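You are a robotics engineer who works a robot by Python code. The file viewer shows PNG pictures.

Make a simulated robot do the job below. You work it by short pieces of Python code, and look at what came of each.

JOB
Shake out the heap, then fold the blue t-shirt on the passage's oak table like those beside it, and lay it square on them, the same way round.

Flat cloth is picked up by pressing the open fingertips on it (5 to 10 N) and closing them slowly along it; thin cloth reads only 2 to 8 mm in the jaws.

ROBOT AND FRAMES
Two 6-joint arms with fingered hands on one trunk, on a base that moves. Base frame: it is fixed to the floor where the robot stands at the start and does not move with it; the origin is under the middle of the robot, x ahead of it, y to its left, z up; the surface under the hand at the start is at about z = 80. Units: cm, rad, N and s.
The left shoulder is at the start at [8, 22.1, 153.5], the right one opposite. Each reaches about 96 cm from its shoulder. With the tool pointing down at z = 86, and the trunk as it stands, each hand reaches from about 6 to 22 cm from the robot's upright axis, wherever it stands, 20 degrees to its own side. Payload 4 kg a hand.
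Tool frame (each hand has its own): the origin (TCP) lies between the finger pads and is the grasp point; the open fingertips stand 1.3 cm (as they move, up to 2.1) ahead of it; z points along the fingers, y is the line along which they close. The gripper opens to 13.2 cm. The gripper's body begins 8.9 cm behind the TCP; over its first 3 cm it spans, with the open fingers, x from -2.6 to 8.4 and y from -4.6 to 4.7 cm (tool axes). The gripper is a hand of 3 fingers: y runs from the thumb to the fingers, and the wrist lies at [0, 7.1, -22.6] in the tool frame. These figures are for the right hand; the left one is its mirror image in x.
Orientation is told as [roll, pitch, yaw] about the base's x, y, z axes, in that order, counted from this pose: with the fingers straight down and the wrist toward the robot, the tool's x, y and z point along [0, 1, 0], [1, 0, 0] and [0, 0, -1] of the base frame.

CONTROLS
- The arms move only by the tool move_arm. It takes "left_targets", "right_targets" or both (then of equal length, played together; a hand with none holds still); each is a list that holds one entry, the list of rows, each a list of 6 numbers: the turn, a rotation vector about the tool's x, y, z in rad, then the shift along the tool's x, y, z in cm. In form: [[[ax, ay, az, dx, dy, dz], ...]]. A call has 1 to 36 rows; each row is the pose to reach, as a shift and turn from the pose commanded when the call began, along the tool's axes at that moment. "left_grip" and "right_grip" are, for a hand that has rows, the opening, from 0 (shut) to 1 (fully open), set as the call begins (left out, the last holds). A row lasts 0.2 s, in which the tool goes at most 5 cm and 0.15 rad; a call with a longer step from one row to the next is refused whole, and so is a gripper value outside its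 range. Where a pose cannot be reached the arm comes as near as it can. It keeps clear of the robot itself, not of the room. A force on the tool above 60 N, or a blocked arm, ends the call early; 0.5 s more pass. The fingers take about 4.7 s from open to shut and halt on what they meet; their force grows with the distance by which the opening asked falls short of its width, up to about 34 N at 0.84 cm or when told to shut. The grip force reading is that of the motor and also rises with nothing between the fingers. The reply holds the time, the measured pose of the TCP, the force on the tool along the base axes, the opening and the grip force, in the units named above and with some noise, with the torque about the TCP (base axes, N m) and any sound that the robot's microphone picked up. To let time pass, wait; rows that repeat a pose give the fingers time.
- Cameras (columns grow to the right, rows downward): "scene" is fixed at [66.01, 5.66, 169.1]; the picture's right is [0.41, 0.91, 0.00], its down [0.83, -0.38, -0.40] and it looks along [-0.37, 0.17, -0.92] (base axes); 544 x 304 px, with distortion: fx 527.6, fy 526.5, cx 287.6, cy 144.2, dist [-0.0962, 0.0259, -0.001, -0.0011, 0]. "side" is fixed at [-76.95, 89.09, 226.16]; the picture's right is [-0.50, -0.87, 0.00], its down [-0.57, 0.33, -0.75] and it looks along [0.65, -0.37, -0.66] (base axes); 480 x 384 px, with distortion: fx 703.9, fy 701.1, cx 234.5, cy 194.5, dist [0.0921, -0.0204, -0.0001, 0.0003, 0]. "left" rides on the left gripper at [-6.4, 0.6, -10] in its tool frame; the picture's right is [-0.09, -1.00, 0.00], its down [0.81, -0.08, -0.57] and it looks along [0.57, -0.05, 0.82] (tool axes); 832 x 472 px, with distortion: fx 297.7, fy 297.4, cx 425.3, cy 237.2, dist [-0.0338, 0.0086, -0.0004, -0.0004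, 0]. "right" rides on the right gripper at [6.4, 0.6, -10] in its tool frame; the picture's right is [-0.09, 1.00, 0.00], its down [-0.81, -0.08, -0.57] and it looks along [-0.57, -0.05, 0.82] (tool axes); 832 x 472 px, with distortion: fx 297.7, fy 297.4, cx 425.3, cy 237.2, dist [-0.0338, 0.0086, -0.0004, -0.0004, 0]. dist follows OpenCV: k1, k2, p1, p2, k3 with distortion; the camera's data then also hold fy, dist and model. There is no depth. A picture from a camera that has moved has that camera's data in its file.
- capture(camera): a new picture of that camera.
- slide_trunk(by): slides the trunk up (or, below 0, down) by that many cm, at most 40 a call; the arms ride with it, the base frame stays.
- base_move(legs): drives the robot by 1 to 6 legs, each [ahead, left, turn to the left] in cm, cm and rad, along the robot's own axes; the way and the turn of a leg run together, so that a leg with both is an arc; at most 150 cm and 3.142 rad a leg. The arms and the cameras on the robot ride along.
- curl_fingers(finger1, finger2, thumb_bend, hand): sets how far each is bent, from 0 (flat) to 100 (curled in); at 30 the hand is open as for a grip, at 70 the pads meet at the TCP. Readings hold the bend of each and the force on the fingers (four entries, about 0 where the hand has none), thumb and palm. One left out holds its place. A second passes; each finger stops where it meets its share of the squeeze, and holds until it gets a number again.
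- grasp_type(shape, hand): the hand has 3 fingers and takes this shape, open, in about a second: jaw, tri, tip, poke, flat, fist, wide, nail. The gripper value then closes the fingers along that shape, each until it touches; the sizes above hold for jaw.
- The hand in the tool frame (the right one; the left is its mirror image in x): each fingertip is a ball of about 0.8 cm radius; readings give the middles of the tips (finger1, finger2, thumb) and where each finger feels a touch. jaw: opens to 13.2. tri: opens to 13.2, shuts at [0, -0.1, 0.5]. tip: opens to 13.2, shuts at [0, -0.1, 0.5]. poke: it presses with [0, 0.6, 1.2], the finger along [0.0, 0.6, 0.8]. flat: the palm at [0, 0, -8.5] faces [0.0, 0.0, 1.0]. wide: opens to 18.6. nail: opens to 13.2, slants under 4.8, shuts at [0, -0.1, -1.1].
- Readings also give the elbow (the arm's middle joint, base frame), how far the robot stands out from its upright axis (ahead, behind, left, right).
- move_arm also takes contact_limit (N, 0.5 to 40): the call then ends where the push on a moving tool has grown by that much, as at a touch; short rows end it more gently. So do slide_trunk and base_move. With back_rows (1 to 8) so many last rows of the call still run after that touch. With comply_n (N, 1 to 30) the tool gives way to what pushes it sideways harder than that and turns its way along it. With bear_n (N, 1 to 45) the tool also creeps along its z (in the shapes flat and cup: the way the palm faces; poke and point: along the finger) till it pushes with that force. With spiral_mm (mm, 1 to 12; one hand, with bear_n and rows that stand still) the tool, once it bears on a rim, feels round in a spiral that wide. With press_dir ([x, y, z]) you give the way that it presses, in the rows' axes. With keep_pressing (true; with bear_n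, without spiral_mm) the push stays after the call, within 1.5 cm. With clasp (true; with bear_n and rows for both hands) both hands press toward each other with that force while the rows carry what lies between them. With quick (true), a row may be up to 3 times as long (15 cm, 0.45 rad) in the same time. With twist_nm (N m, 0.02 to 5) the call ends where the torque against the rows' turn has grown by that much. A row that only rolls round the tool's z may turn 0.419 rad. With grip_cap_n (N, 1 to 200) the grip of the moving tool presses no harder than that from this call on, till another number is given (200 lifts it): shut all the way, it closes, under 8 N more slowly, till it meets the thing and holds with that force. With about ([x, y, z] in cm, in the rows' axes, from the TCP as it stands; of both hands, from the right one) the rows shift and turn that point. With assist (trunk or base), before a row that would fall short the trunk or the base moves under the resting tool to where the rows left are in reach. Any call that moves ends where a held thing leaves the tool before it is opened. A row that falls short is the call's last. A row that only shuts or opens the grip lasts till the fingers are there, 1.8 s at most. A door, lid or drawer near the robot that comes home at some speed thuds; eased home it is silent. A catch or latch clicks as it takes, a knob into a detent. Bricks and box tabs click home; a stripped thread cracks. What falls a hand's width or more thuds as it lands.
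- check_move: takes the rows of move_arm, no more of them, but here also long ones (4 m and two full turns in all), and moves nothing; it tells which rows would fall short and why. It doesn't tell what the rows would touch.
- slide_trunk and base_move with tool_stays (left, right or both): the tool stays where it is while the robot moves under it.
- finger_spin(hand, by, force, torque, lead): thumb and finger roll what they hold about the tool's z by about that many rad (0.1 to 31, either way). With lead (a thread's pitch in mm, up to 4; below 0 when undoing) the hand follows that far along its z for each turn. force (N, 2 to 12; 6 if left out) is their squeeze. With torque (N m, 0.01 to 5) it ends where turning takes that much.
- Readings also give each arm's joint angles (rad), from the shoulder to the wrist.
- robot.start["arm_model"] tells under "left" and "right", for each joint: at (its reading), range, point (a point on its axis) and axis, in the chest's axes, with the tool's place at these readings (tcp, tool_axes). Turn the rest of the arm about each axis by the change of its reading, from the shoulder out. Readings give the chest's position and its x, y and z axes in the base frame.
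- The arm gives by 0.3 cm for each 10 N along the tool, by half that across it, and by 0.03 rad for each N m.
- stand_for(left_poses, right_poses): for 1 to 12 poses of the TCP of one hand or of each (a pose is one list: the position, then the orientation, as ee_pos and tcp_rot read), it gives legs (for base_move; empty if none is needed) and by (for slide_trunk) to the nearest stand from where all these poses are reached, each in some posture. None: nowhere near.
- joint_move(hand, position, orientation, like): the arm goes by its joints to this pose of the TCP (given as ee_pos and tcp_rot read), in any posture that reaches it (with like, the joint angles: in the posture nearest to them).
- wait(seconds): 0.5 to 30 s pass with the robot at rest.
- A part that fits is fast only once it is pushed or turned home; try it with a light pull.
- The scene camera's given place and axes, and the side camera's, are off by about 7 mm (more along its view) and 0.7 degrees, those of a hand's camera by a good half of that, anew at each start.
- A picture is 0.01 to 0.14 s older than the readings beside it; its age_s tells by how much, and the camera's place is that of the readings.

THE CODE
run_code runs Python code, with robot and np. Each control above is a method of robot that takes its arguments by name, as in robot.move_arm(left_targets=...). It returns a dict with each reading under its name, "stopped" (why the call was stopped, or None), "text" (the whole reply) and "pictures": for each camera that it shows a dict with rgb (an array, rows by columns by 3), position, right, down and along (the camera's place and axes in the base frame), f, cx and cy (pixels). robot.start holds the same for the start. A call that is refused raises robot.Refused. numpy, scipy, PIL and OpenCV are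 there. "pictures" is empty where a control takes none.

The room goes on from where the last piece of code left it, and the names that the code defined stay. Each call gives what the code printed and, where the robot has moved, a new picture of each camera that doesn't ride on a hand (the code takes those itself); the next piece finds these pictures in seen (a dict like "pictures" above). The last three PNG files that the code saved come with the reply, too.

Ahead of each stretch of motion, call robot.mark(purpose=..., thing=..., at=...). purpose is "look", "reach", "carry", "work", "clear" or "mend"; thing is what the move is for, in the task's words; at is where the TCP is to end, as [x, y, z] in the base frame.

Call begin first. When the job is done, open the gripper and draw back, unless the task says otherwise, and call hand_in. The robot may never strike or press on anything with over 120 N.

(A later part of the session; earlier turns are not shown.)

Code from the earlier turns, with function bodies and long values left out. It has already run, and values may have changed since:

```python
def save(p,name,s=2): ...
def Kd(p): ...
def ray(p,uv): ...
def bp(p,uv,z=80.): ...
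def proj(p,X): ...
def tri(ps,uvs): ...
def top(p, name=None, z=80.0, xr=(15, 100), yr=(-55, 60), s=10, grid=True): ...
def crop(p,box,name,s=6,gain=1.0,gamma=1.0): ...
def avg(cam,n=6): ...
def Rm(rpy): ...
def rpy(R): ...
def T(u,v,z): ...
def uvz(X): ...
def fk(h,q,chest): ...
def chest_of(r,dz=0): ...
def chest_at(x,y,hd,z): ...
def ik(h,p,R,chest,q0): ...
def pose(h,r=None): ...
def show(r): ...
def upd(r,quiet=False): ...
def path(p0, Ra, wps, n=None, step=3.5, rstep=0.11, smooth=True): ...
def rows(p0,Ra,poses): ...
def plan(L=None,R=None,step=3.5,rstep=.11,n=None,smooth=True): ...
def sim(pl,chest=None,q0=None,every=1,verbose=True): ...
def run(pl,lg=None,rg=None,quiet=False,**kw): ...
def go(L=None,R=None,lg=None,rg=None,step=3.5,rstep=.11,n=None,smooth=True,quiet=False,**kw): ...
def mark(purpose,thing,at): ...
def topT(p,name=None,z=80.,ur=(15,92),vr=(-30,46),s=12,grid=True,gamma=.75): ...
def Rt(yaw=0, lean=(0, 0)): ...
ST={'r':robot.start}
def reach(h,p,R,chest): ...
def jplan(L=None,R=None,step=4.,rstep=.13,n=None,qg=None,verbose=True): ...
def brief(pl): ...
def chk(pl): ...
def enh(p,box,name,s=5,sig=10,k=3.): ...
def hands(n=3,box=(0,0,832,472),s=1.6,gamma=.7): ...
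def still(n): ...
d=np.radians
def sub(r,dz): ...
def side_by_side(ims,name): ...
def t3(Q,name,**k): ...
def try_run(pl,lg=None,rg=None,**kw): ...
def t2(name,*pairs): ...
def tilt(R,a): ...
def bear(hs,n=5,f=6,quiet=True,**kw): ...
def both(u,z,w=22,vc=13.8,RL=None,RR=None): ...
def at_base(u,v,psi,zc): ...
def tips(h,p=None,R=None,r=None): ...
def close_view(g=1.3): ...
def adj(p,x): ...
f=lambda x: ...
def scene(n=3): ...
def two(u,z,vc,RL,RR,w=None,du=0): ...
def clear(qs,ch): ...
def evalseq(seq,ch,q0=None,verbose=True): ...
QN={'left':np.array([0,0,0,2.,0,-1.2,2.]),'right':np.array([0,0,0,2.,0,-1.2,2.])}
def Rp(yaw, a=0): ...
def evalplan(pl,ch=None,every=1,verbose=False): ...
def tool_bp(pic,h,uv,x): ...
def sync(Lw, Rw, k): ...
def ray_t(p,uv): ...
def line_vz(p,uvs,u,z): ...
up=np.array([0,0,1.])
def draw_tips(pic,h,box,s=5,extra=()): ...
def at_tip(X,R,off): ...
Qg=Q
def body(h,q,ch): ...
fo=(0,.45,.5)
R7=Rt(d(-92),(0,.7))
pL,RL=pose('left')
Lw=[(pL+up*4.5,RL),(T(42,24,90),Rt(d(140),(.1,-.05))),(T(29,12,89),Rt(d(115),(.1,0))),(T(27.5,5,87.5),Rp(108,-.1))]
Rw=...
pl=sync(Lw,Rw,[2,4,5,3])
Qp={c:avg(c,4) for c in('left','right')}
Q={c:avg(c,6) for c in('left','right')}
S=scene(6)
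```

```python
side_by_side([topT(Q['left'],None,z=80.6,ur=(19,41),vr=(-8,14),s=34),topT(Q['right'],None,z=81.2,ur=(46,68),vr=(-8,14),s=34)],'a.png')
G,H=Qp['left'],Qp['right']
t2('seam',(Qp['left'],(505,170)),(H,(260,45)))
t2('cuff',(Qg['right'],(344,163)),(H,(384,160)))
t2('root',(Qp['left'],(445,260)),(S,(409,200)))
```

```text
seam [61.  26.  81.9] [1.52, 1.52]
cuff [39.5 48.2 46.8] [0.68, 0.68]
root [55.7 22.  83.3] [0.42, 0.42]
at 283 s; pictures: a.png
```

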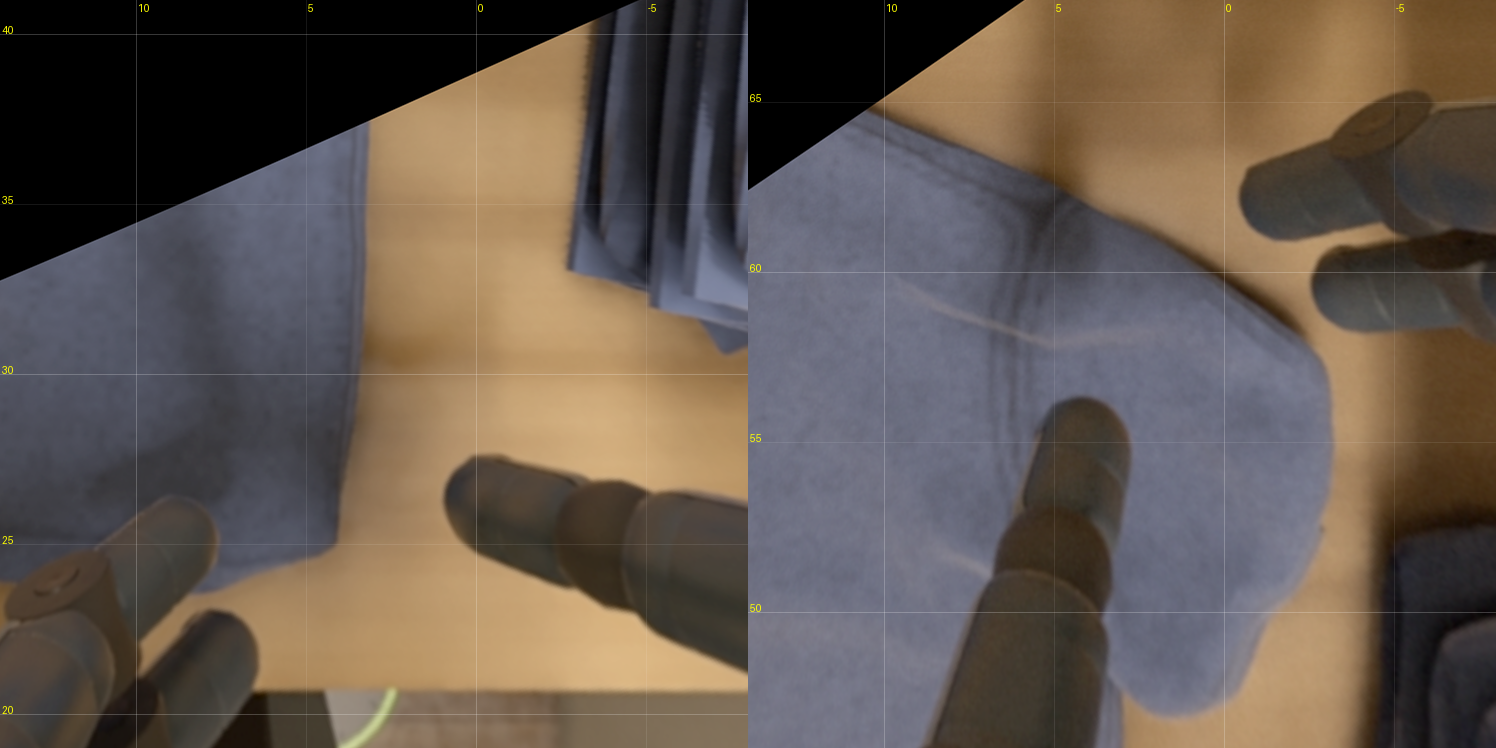

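```python
RLp=Rp(102,-.08); RRp=tilt(Rp(-48,.12),-.04)
pl=sync([(T(27.6,4.0,84.3),RLp),(T(27.6,4.0,81.95),RLp)],[(T(60.3,1.3,84.5),RRp),(T(60.3,1.3,82.05),RRp)],[2,2])
evalplan(pl)
mark('reach','blue t-shirt',T(60.3,1.3,81.6))
r=try_run(pl); print(tips('left'),tips('right'))
Q=close_view()
```

```text
rows 4 ikerr 0.00 {'arms': 4.2, 'wall': 15.1, 'stack': 0.8, 'table': 9.1} q [-0.87 -0.27  2.06  0.29 -1.14  2.58] [-0.13  0.53  1.07  0.62 -1.87  1.03]
left pos [25.59, 11.16, 81.99] uvz [27.6  4.  82. ] rot [-0.08, 0.004, 2.046] F [-1.3, 0.0, 1.9] gap 3.95 gF 0.0 q [-0.88 -0.28  0.    2.07  0.28 -1.14  2.59]
right pos [57.79, 17.28, 82.0] uvz [60.3  1.4 82. ] rot [0.12, -0.038, -0.574] F [-0.3, -1.0, -0.9] gap 3.98 gF 0.0 q [-0.13  0.51  0.    1.1   0.63 -1.88  1.04]
t 285.2 stopped None chest [-3.61, 8.96, 137.91] [-4.07, 9.32, 0.267]
  > left joints allow a turn about the tool's z of: [1.396, -0.175]
  > right joints allow a turn about the tool's z of: [1.92, -0.349]
[[28.3  7.  81.6]
 [25.9  6.4 81.4]
 [28.3  1.2 81.6]] [[63.2  0.2 81.7]
 [61.4 -1.5 81.4]
 [58.5  3.7 81.5]]
at 285 s; pictures: scene, side, a.png
```

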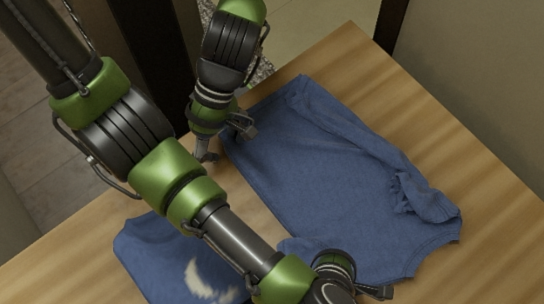

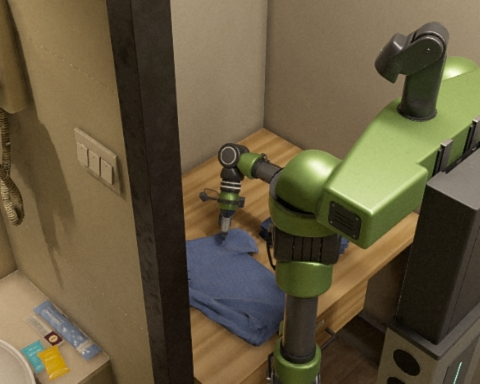

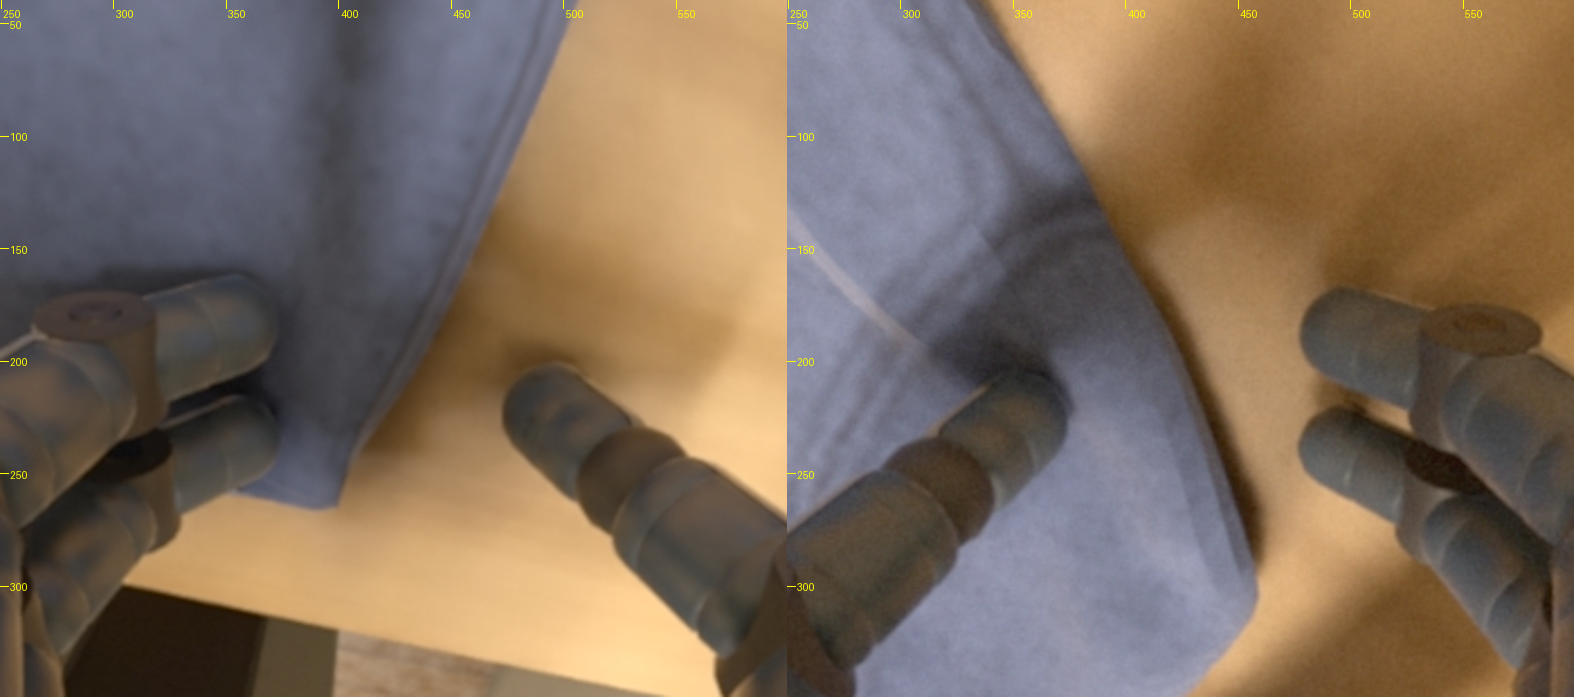

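```python
bear(['left','right'],6,6,quiet=True)
r=bear(['left','right'],2,6,quiet=False,left_grip=0,right_grip=0)
S=scene(4); Q=close_view()
topT(S,'b.png',z=80.6,ur=(15,75),vr=(-10,44),s=16)
```

```text
left pos [25.63, 11.12, 81.62] uvz [27.7  4.  81.6] rot [-0.082, 0.003, 2.046] F [-0.8, 0.7, 4.3] gap 0.0 gF 18.2 q [-0.88 -0.28  0.    2.06  0.28 -1.13  2.58]
right pos [57.89, 17.36, 81.62] uvz [60.4  1.5 81.6] rot [0.124, -0.037, -0.574] F [-1.5, -0.1, 5.7] gap 0.0 gF 18.3 q [-0.13  0.52  0.    1.08  0.62 -1.86  1.03]
t 289.4 stopped None chest [-3.72, 8.96, 137.91] [-4.07, 9.32, 0.267]
  > left joints allow a turn about the tool's z of: [1.396, -0.175]
  > right joints allow a turn about the tool's z of: [1.92, -0.349]
at 290 s; pictures: scene, side, a.png, b.png
```

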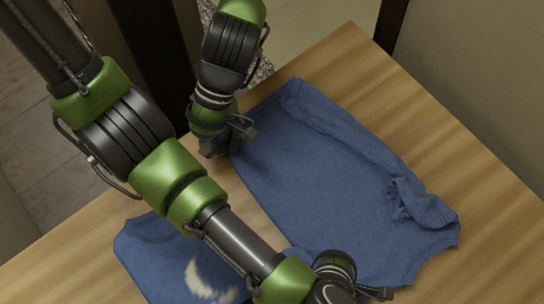

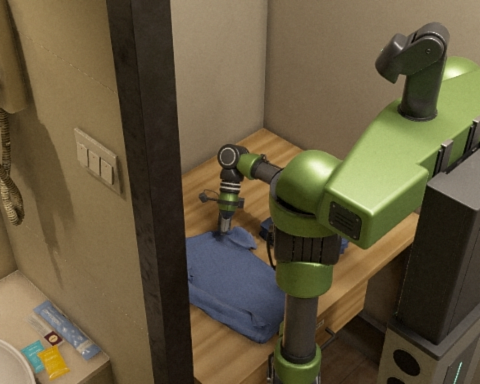

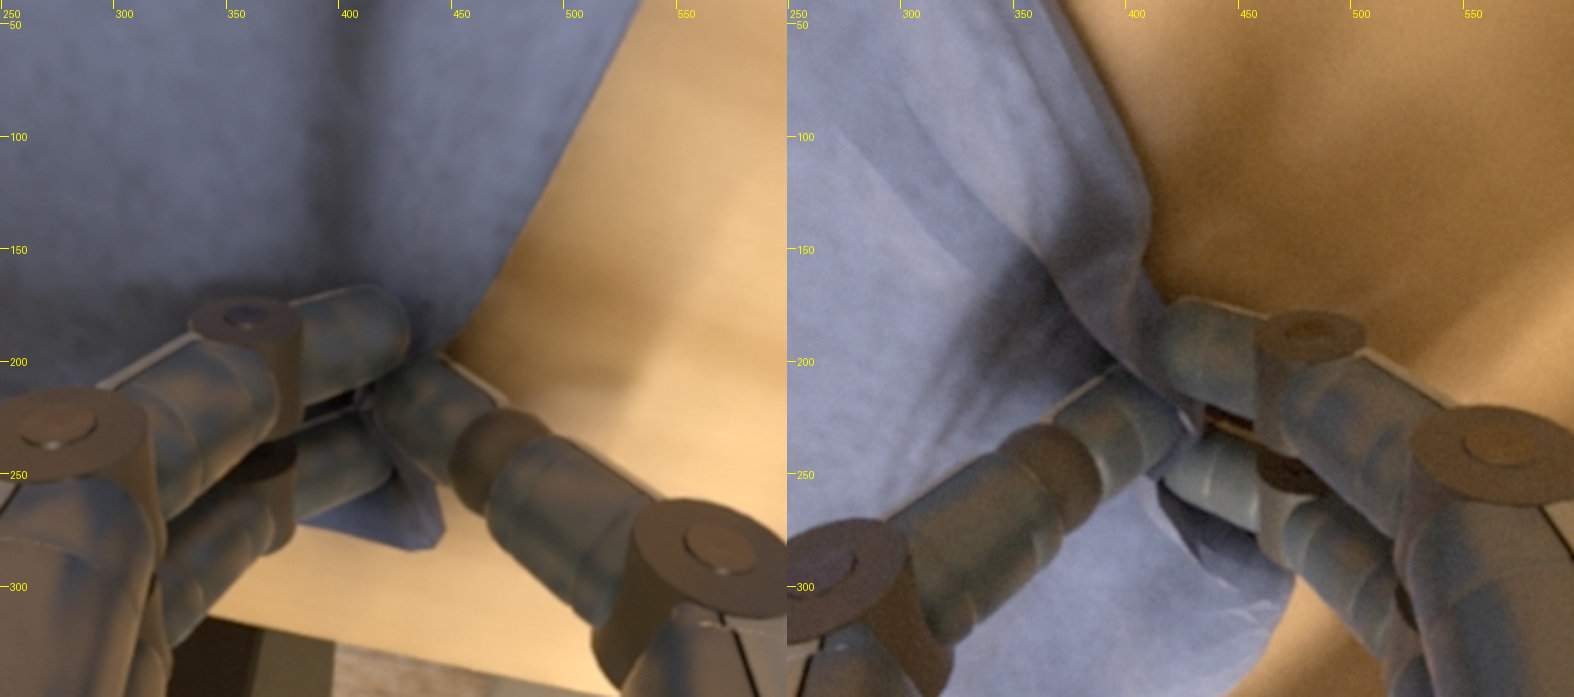

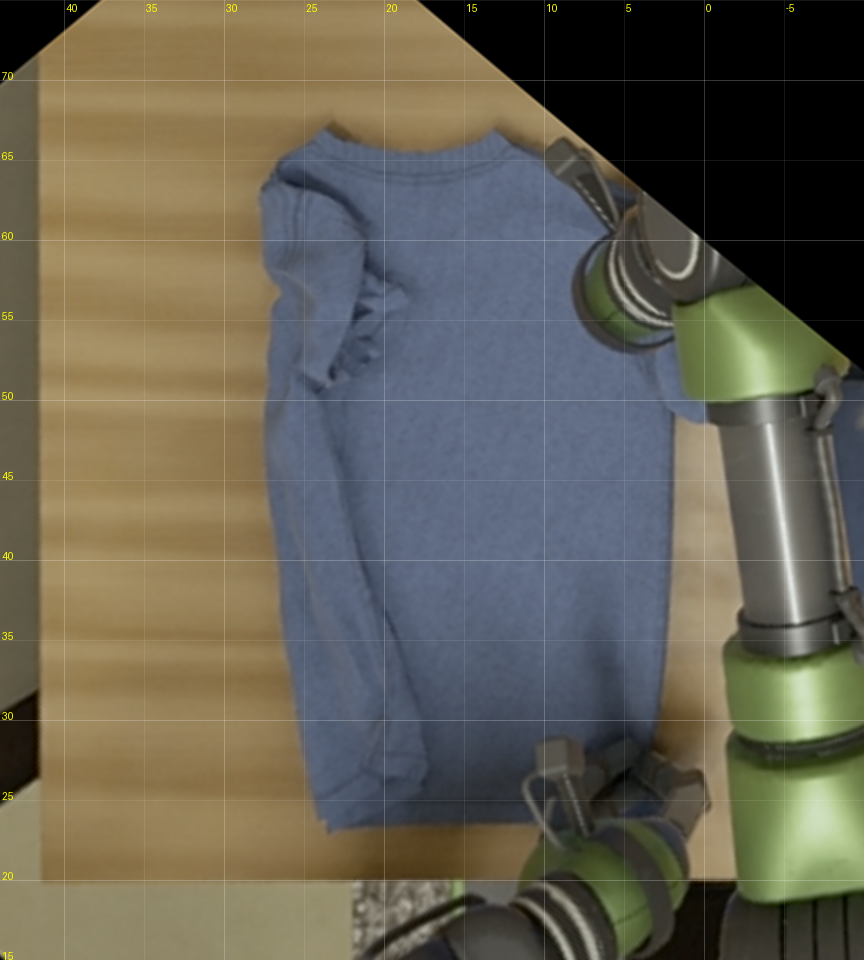

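```python
Lw=[(T(27.6,5.0,84.0),Rt(d(100),(.06,-.12))),(T(27.6,8.3,85.3),Rt(d(98),(.06,-.3))),(T(27.6,11.2,84.7),Rt(d(96),(.06,-.47))),(T(27.6,12.8,83.3),Rt(d(95),(.06,-.6)))]
Rw=[(T(60.4,3.2,85.3),Rt(d(-62),(.12,-.05))),(T(60.4,8.5,87.6),Rt(d(-82),(.12,-.25))),(T(60.4,13.3,86.3),Rt(d(-100),(.12,-.43))),(T(60.4,16.0,83.7),Rt(d(-112),(.12,-.56)))]
o=evalseq([{'left':a,'right':b} for a,b in zip(Lw,Rw)],chest_of(ST['r']))
pl=sync(Lw,Rw,4); evalplan(pl); c=chk(pl)
```

```text
{'l': 0.0, 'r': 0.0} {'arms': 6.3, 'wall': 14.9, 'stack': 3.7, 'table': 11.1} [-0.74 -0.34  2.14  0.5  -1.13  2.41] [-0.19  0.5   1.22  0.61 -1.8   1.36]
{'l': 0.0, 'r': 0.0} {'arms': 7.2, 'wall': 13.0, 'stack': 8.3, 'table': 11.9} [-0.48 -0.45  2.19  0.84 -1.16  2.08] [-0.36  0.51  1.28  0.41 -1.62  1.82]
{'l': 0.0, 'r': 0.0} {'arms': 7.5, 'wall': 8.3, 'stack': 11.7, 'table': 10.6} [-0.21 -0.5   2.13  1.14 -1.31  1.75] [-0.52  0.57  1.14  0.12 -1.39  2.2 ]
{'l': 0.0, 'r': 0.0} {'arms': 8.3, 'wall': 4.7, 'stack': 13.6, 'table': 8.4} [-0.02 -0.49  2.02  1.3  -1.46  1.55] [-0.62  0.65  0.89 -0.12 -1.2   2.49]
rows 16 ikerr 0.00 {'arms': 5.5, 'wall': 4.7, 'stack': 1.2, 'table': 8.4} q [-0.02 -0.49  2.02  1.3  -1.46  1.55] [-0.62  0.65  0.89 -0.12 -1.2   2.49]
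every row is in reach
at 294 s; pictures: scene, side
```

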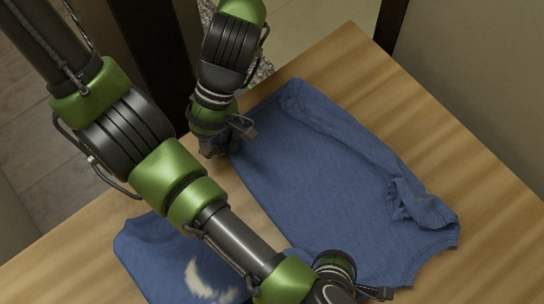

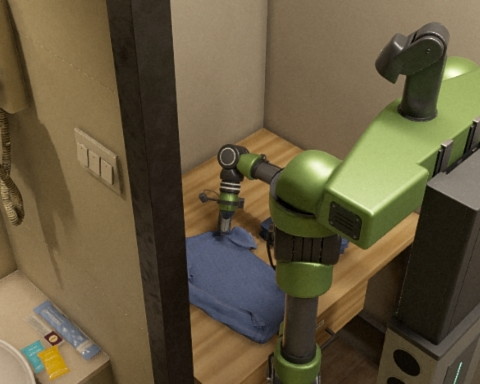

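```python
mark('work','blue t-shirt',T(60.4,16,83.7))
r=run(pl)
S=scene(5); Q={c:avg(c,5) for c in('left','right')}
side_by_side([crop(Q['left'],(280,0,620,400),None,2.3,gamma=.65,gain=1.25),crop(Q['right'],(280,0,640,472),None,2.2,gamma=.65,gain=1.25)],'a.png')
topT(S,'c.png',z=80.8,ur=(15,75),vr=(-10,44),s=16)
```

```text
left pos [23.2, 19.69, 83.15] uvz [27.6 12.9 83.2] rot [-0.007, 0.606, 1.918] F [-1.3, 0.0, 1.3] gap 0.0 gF 18.0 q [-0.02 -0.5   0.    2.02  1.31 -1.46  1.54]
right pos [54.05, 31.34, 83.38] uvz [60.4 16.  83.4] rot [0.353, -0.466, -1.773] F [-0.2, -0.9, -2.9] gap 0.0 gF 8.4 q [-0.62  0.63  0.    0.93 -0.13 -1.2   2.49]
t 298.2 stopped None chest [-3.69, 9.06, 137.91] [-4.07, 9.32, 0.267]
  > left joints allow a turn about the tool's z of: [0.873, -1.047]
  > right joints allow a turn about the tool's z of: [0.349, -0.873]
at 298 s; pictures: scene, side, a.png, c.png
```

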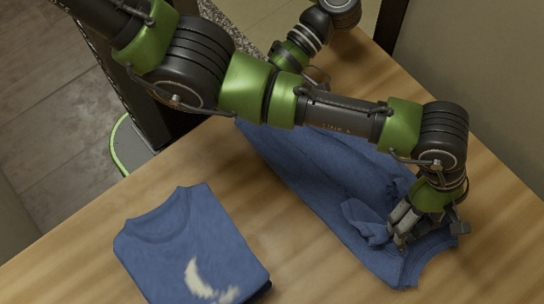

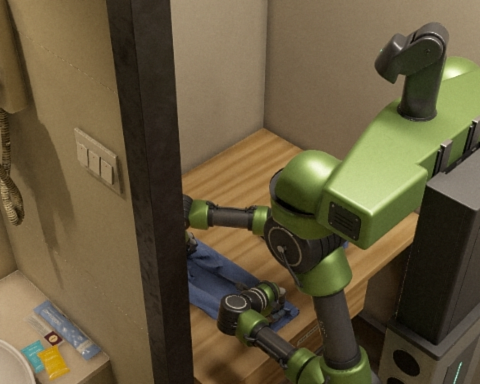

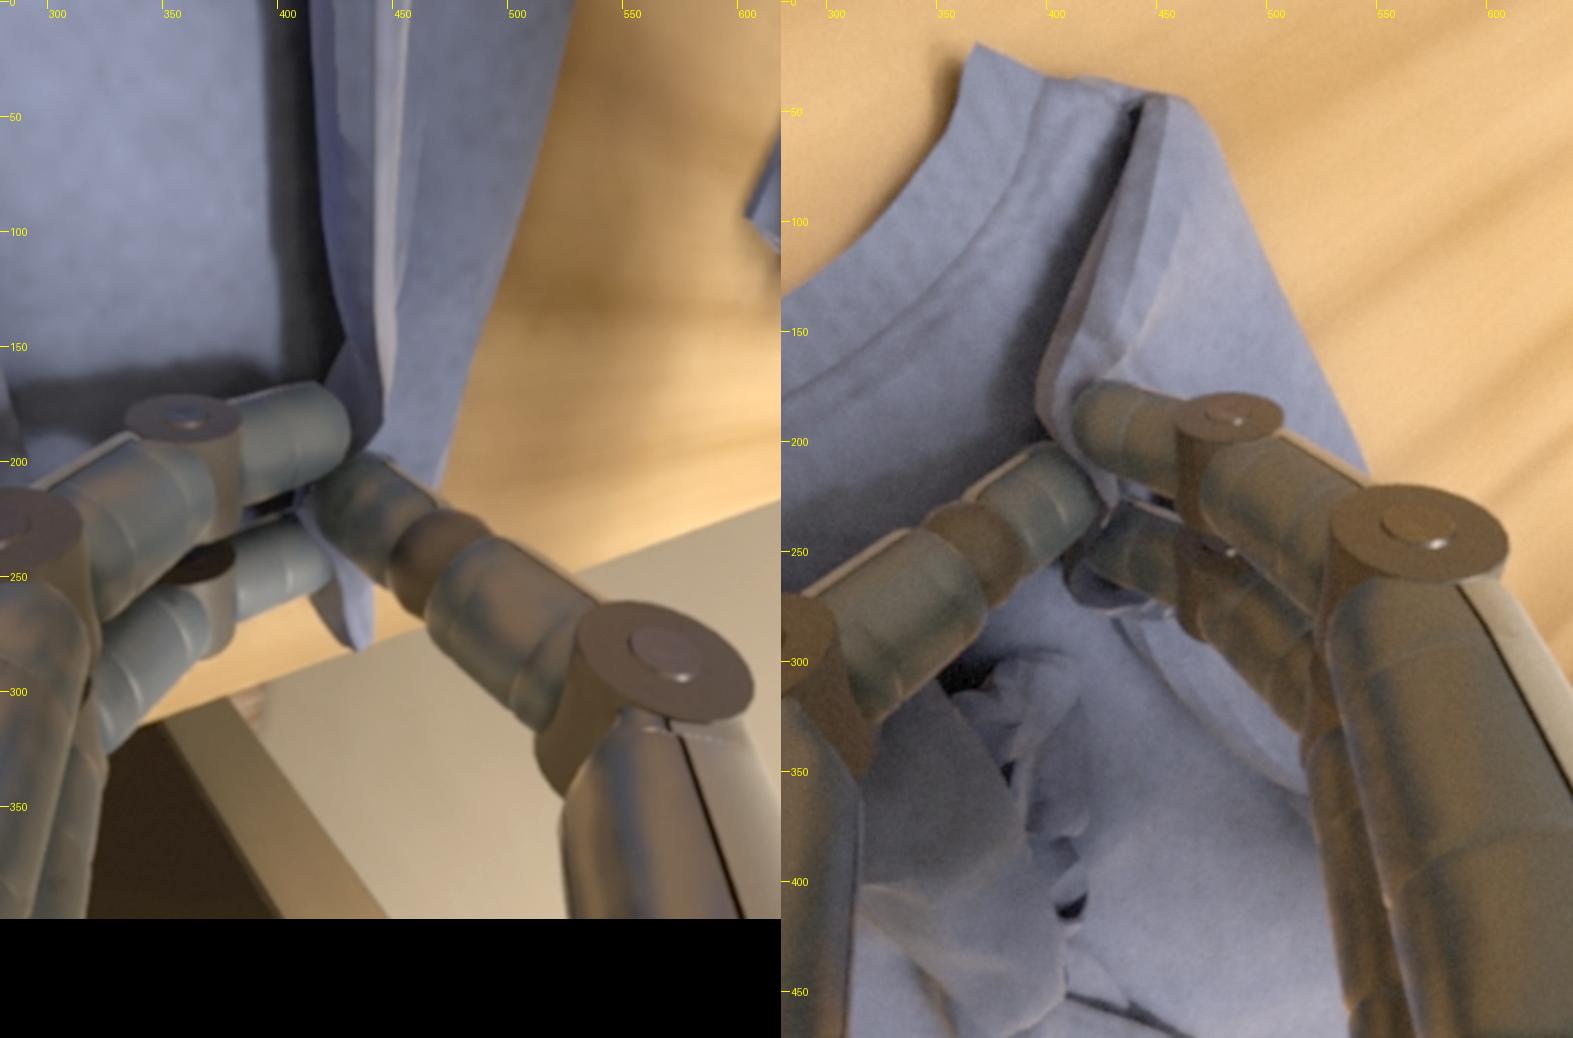

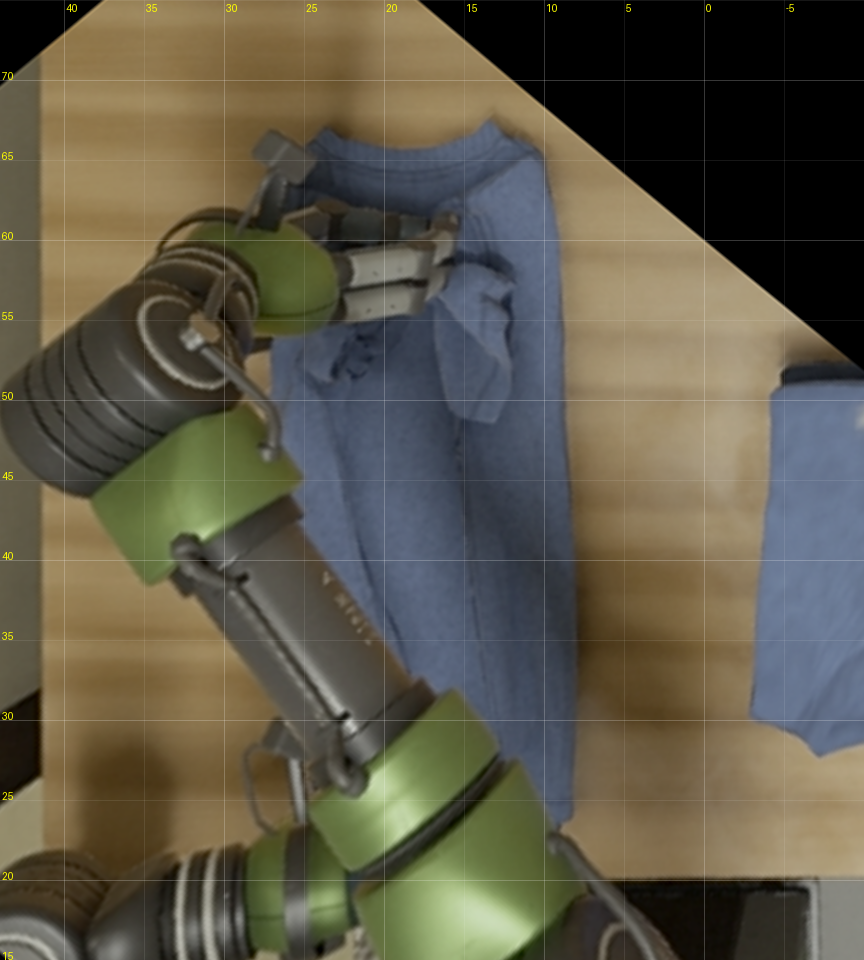

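```python
pL,RL=pose('left');pR,RR=pose('right')
pl=sync([(T(27.5,15.0,83.2),RL)],[(T(60.3,16.4,83.3),RR)],3)
o=evalplan(pl)
r=try_run(pl,quiet=True)
S=scene(4); topT(S,'b.png',z=80.8,ur=(15,75),vr=(-10,44),s=16)
print(clear({h:np.array(ST['r'][h+'_joint angles']) for h in('left','right')},chest_of(ST['r'])))
```

```text
rows 3 ikerr 0.00 {'arms': 8.6, 'wall': 2.4, 'stack': 14.4, 'table': 8.2} q [ 0.09 -0.49  2.01  1.3  -1.57  1.52] [-0.63  0.65  0.88 -0.13 -1.18  2.5 ]
{'arms': np.float64(9.200584008179833), 'wall': np.float64(2.5722647704530166), 'stack': np.float64(15.661580136175068), 'table': np.float64(8.39292745467345)}
at 299 s; pictures: scene, side, b.png
```

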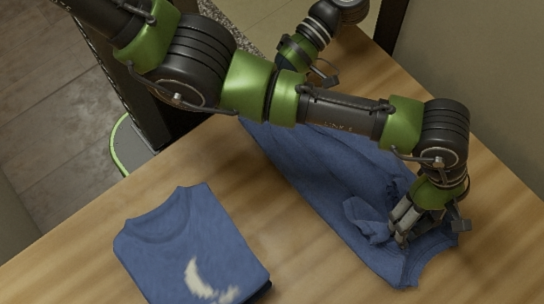

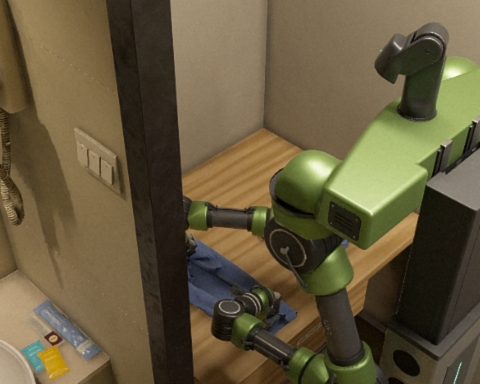

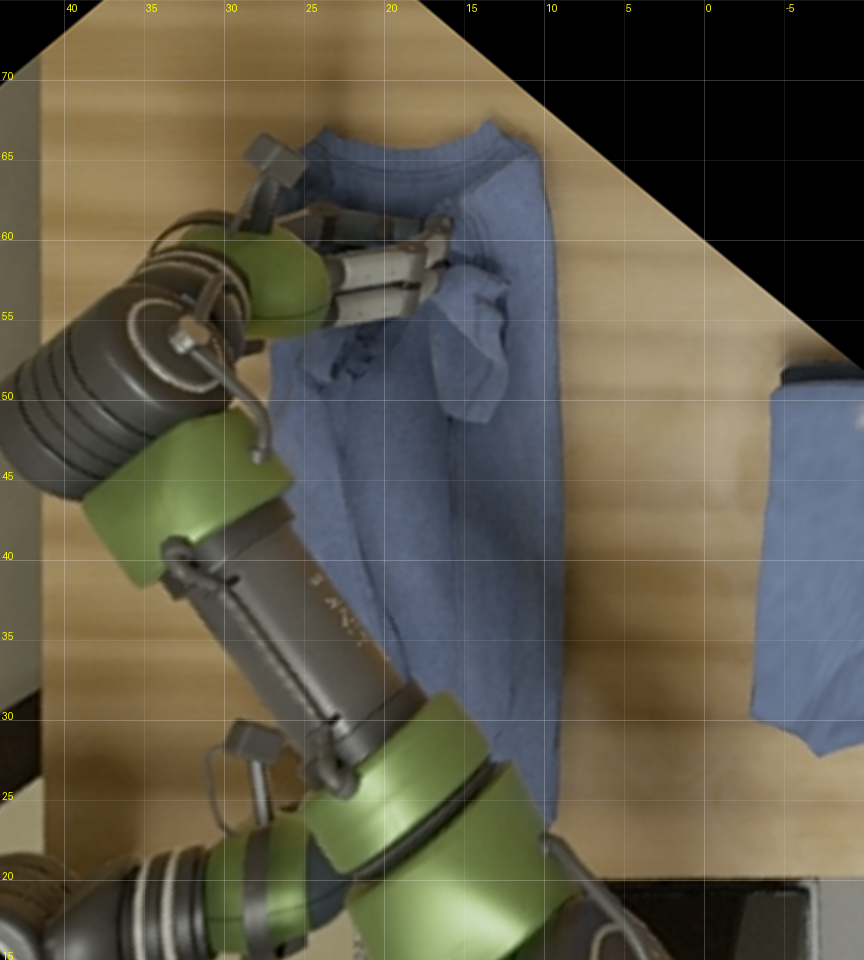

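```python
mark('clear','blue t-shirt',T(50,10,92))
pL,RL=pose('left');pR,RR=pose('right')
r=run({'left':[(pL+up*.15*i,RL) for i in(1,2,3,4)],'right':[(pR+up*.15*i,RR) for i in(1,2,3,4)]},.24,.24,quiet=True)
pl=sync([(T(27,17.5,87),Rt(d(100),(.08,-.4))),(T(25.5,21,88),Rt(d(115),(.1,-.15))),(T(25,23,88),Rt(d(125),(.1,0)))],
        [(T(60.5,18,88),Rt(d(-112),(.1,-.4))),(T(55,14,93),Rt(d(-112),(.1,-.15))),(T(45,5,95),Rt(d(-112),(.1,0)))],[2,3,3])
evalplan(pl)
r=try_run(pl)
S=scene(6); Q={c:avg(c,5) for c in('left','right')}
side_by_side([crop(Q['left'],(250,0,700,400),None,1.9,gamma=.65,gain=1.25),crop(Q['right'],(150,0,700,400),None,1.7,gamma=.65,gain=1.25)],'a.png')
topT(S,'c.png',z=80.8,ur=(15,75),vr=(-10,44),s=16)
```

```text
rows 8 ikerr 0.00 {'arms': 8.6, 'wall': 2.9, 'stack': 10.0, 'table': 11.4} q [-0.23 -0.71  2.48  0.47 -1.16  2.33] [-0.31  0.04  2.14  0.49 -1.6   2.4 ]
Traceback (most recent call last):
  File "code134", line 7, in <module>
    r=try_run(pl)
  File "code28", line 6, in try_run
    return run(pl,lg,rg,**kw)
Refused: row 8 steps farther than a row can; nothing moved
at 300 s; pictures: scene, side
```

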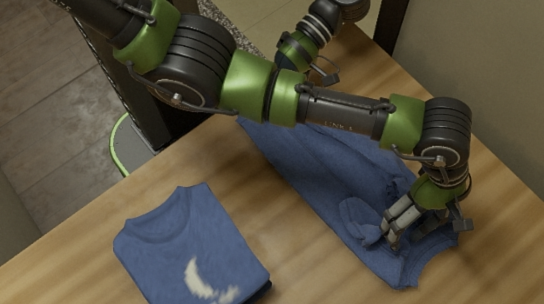

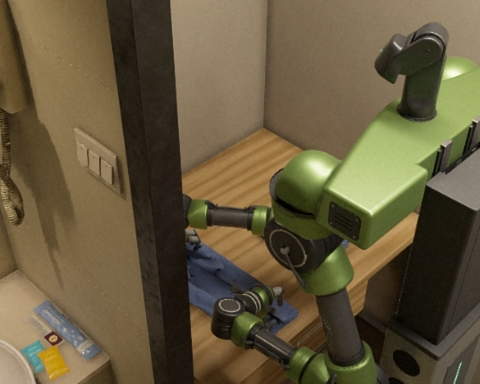

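```python
for ub,vb,zc in[(-1.5,9.5,138),(-1.5,13,138),(-4,13,138),(-4,15,140)]:
    print(ub,vb,zc); ch2=at_base(ub,vb,0,zc)
    seq=[{'left':(T(24.3,23.3,81.6),Rp(135)),'right':(T(24.3,10.3,81.6),Rp(-128))},
         {'left':(T(44,24,99),Rp(135)),'right':(T(44,11,99),Rp(-128))},
         {'left':(T(63.5,24.5,84),Rt(d(125),(-.15,0))),'right':(T(63.5,11.5,84),Rt(d(-125),(-.15,0)))}]
    evalseq(seq,ch2,{'left':QN['left'],'right':QN['left']})
```

```text
-1.5 9.5 138
{'l': 0.0, 'r': 1.23} {'arms': 3.2, 'wall': 9.3, 'stack': 8.0, 'table': 8.7} [-0.24 -0.68  2.29  0.4  -1.03  2.49] [-0.83 -0.43  2.16  0.12 -1.03  3.  ]
{'l': 0.0, 'r': 0.0} {'arms': 2.8, 'wall': 5.6, 'stack': 13.3, 'table': 15.0} [-0.07  0.05  2.28  0.44 -1.74  2.64] [-0.49  0.17  2.12  0.26 -1.64  2.84]
{'l': 0.0, 'r': 0.0} {'arms': 2.1, 'wall': 3.8, 'stack': 12.4, 'table': 11.1} [-0.02  0.54  1.11  0.56 -1.38  2.21] [-0.31  0.64  0.93  0.48 -1.17  2.44]
-1.5 13 138
{'l': 0.0, 'r': 0.0} {'arms': 2.8, 'wall': 9.3, 'stack': 8.5, 'table': 8.8} [-0.47 -0.65  2.28  0.25 -0.98  2.76] [-0.79 -0.5   2.21  0.09 -1.01  3.  ]
{'l': 0.0, 'r': 0.0} {'arms': 2.8, 'wall': 3.9, 'stack': 13.3, 'table': 14.9} [-0.18  0.06  2.26  0.38 -1.71  2.71] [-0.41  0.13  2.17  0.31 -1.67  2.78]
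{'l': 0.0, 'r': 0.0} {'arms': 2.1, 'wall': 1.4, 'stack': 12.4, 'table': 11.1} [-0.08  0.54  1.1   0.55 -1.34  2.27] [-0.26  0.6   1.    0.5  -1.22  2.4 ]
-4 13 138
{'l': 0.0, 'r': 0.0} {'arms': 2.8, 'wall': 9.3, 'stack': 8.5, 'table': 8.8} [-0.4  -0.58  2.25  0.29 -1.03  2.69] [-0.7  -0.45  2.17  0.15 -1.04  2.91]
{'l': 0.0, 'r': 0.0} {'arms': 2.8, 'wall': 4.2, 'stack': 14.0, 'table': 15.6} [-0.17  0.12  2.19  0.39 -1.7   2.7 ] [-0.38  0.19  2.1   0.33 -1.66  2.75]
{'l': 0.0, 'r': 0.0} {'arms': 2.1, 'wall': 1.6, 'stack': 12.4, 'table': 11.1} [-0.08  0.63  0.95  0.55 -1.29  2.23] [-0.25  0.7   0.83  0.51 -1.16  2.35]
-4 15 140
{'l': 0.0, 'r': 0.0} {'arms': 2.8, 'wall': 9.3, 'stack': 8.5, 'table': 8.8} [-0.5  -0.55  2.17  0.22 -0.96  2.8 ] [-0.63 -0.49  2.14  0.22 -0.99  2.81]
{'l': 0.0, 'r': 0.0} {'arms': 2.8, 'wall': 3.5, 'stack': 15.6, 'table': 17.5} [-0.22  0.09  2.15  0.35 -1.63  2.71] [-0.34  0.14  2.09  0.36 -1.62  2.7 ]
{'l': 0.0, 'r': 0.0} {'arms': 2.1, 'wall': 0.3, 'stack': 12.4, 'table': 11.1} [-0.11  0.65  0.86  0.56 -1.21  2.22] [-0.21  0.7   0.78  0.54 -1.13  2.29]
at 300 s; pictures: none, as the robot has not moved
```

```python
pl=sync([(T(27,17.5,87),Rt(d(100),(.08,-.4))),(T(26,20,88),Rt(d(112),(.1,-.2))),(T(25.3,23,88),Rt(d(125),(.05,-.05))),(T(25,23.5,87.5),Rp(135))],
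        [(T(60.5,18,88),Rt(d(-112),(.1,-.4))),(T(53,13,92),Rt(d(-112),(.1,-.2))),(T(37,8.5,92),Rt(d(-112),(.05,0))),(T(25.5,8.5,87.5),Rp(-117))],[2,3,5,4])
evalplan(pl)
mark('reach','blue t-shirt',T(25,23.5,87.5))
r=try_run({h:v[:8] for h,v in pl.items()},quiet=True) if False else None
r=try_run(pl,.3,.3)
S=scene(6); Q={c:avg(c,5) for c in('left','right')}
side_by_side([crop(Q['left'],(250,0,650,350),None,2,gamma=.65,gain=1.25),crop(Q['right'],(200,0,600,350),None,2,gamma=.65,gain=1.25)],'a.png')
side_by_side([topT(Q['left'],None,z=81,ur=(19,39),vr=(6,30),s=32),topT(Q['right'],None,z=81,ur=(19,39),vr=(3,27),s=32)],'b.png')
topT(S,'c.png',z=81,ur=(15,75),vr=(-10,44),s=16)
```

```text
rows 14 ikerr 0.00 {'arms': 4.3, 'wall': 2.8, 'stack': 8.4, 'table': 11.4} q [-0.23 -0.66  2.46  0.37 -1.21  2.56] [-0.74 -0.42  2.33  0.24 -1.25  2.79]
left pos [17.92, 29.25, 87.57] uvz [25.  23.5 87.6] rot [-0.005, 0.002, 2.627] F [-1.0, 0.2, 1.2] gap 3.98 gF 0.0 q [-0.25 -0.67  0.    2.47  0.36 -1.19  2.57]
right pos [22.31, 15.06, 87.73] uvz [25.5  8.6 87.7] rot [-0.002, 0.0, -1.778] F [-0.5, -0.9, -0.9] gap 3.86 gF 0.1 q [-0.75 -0.42  0.    2.34  0.23 -1.26  2.81]
t 304.5 stopped None chest [-3.85, 8.91, 137.91] [-4.07, 9.32, 0.267]
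  > left joints allow a turn about the tool's z of: [1.047, -0.175]
  > right joints allow a turn about the tool's z of: [0.0, -1.222]
at 305 s; pictures: scene, side, a.png, b.png, c.png
```

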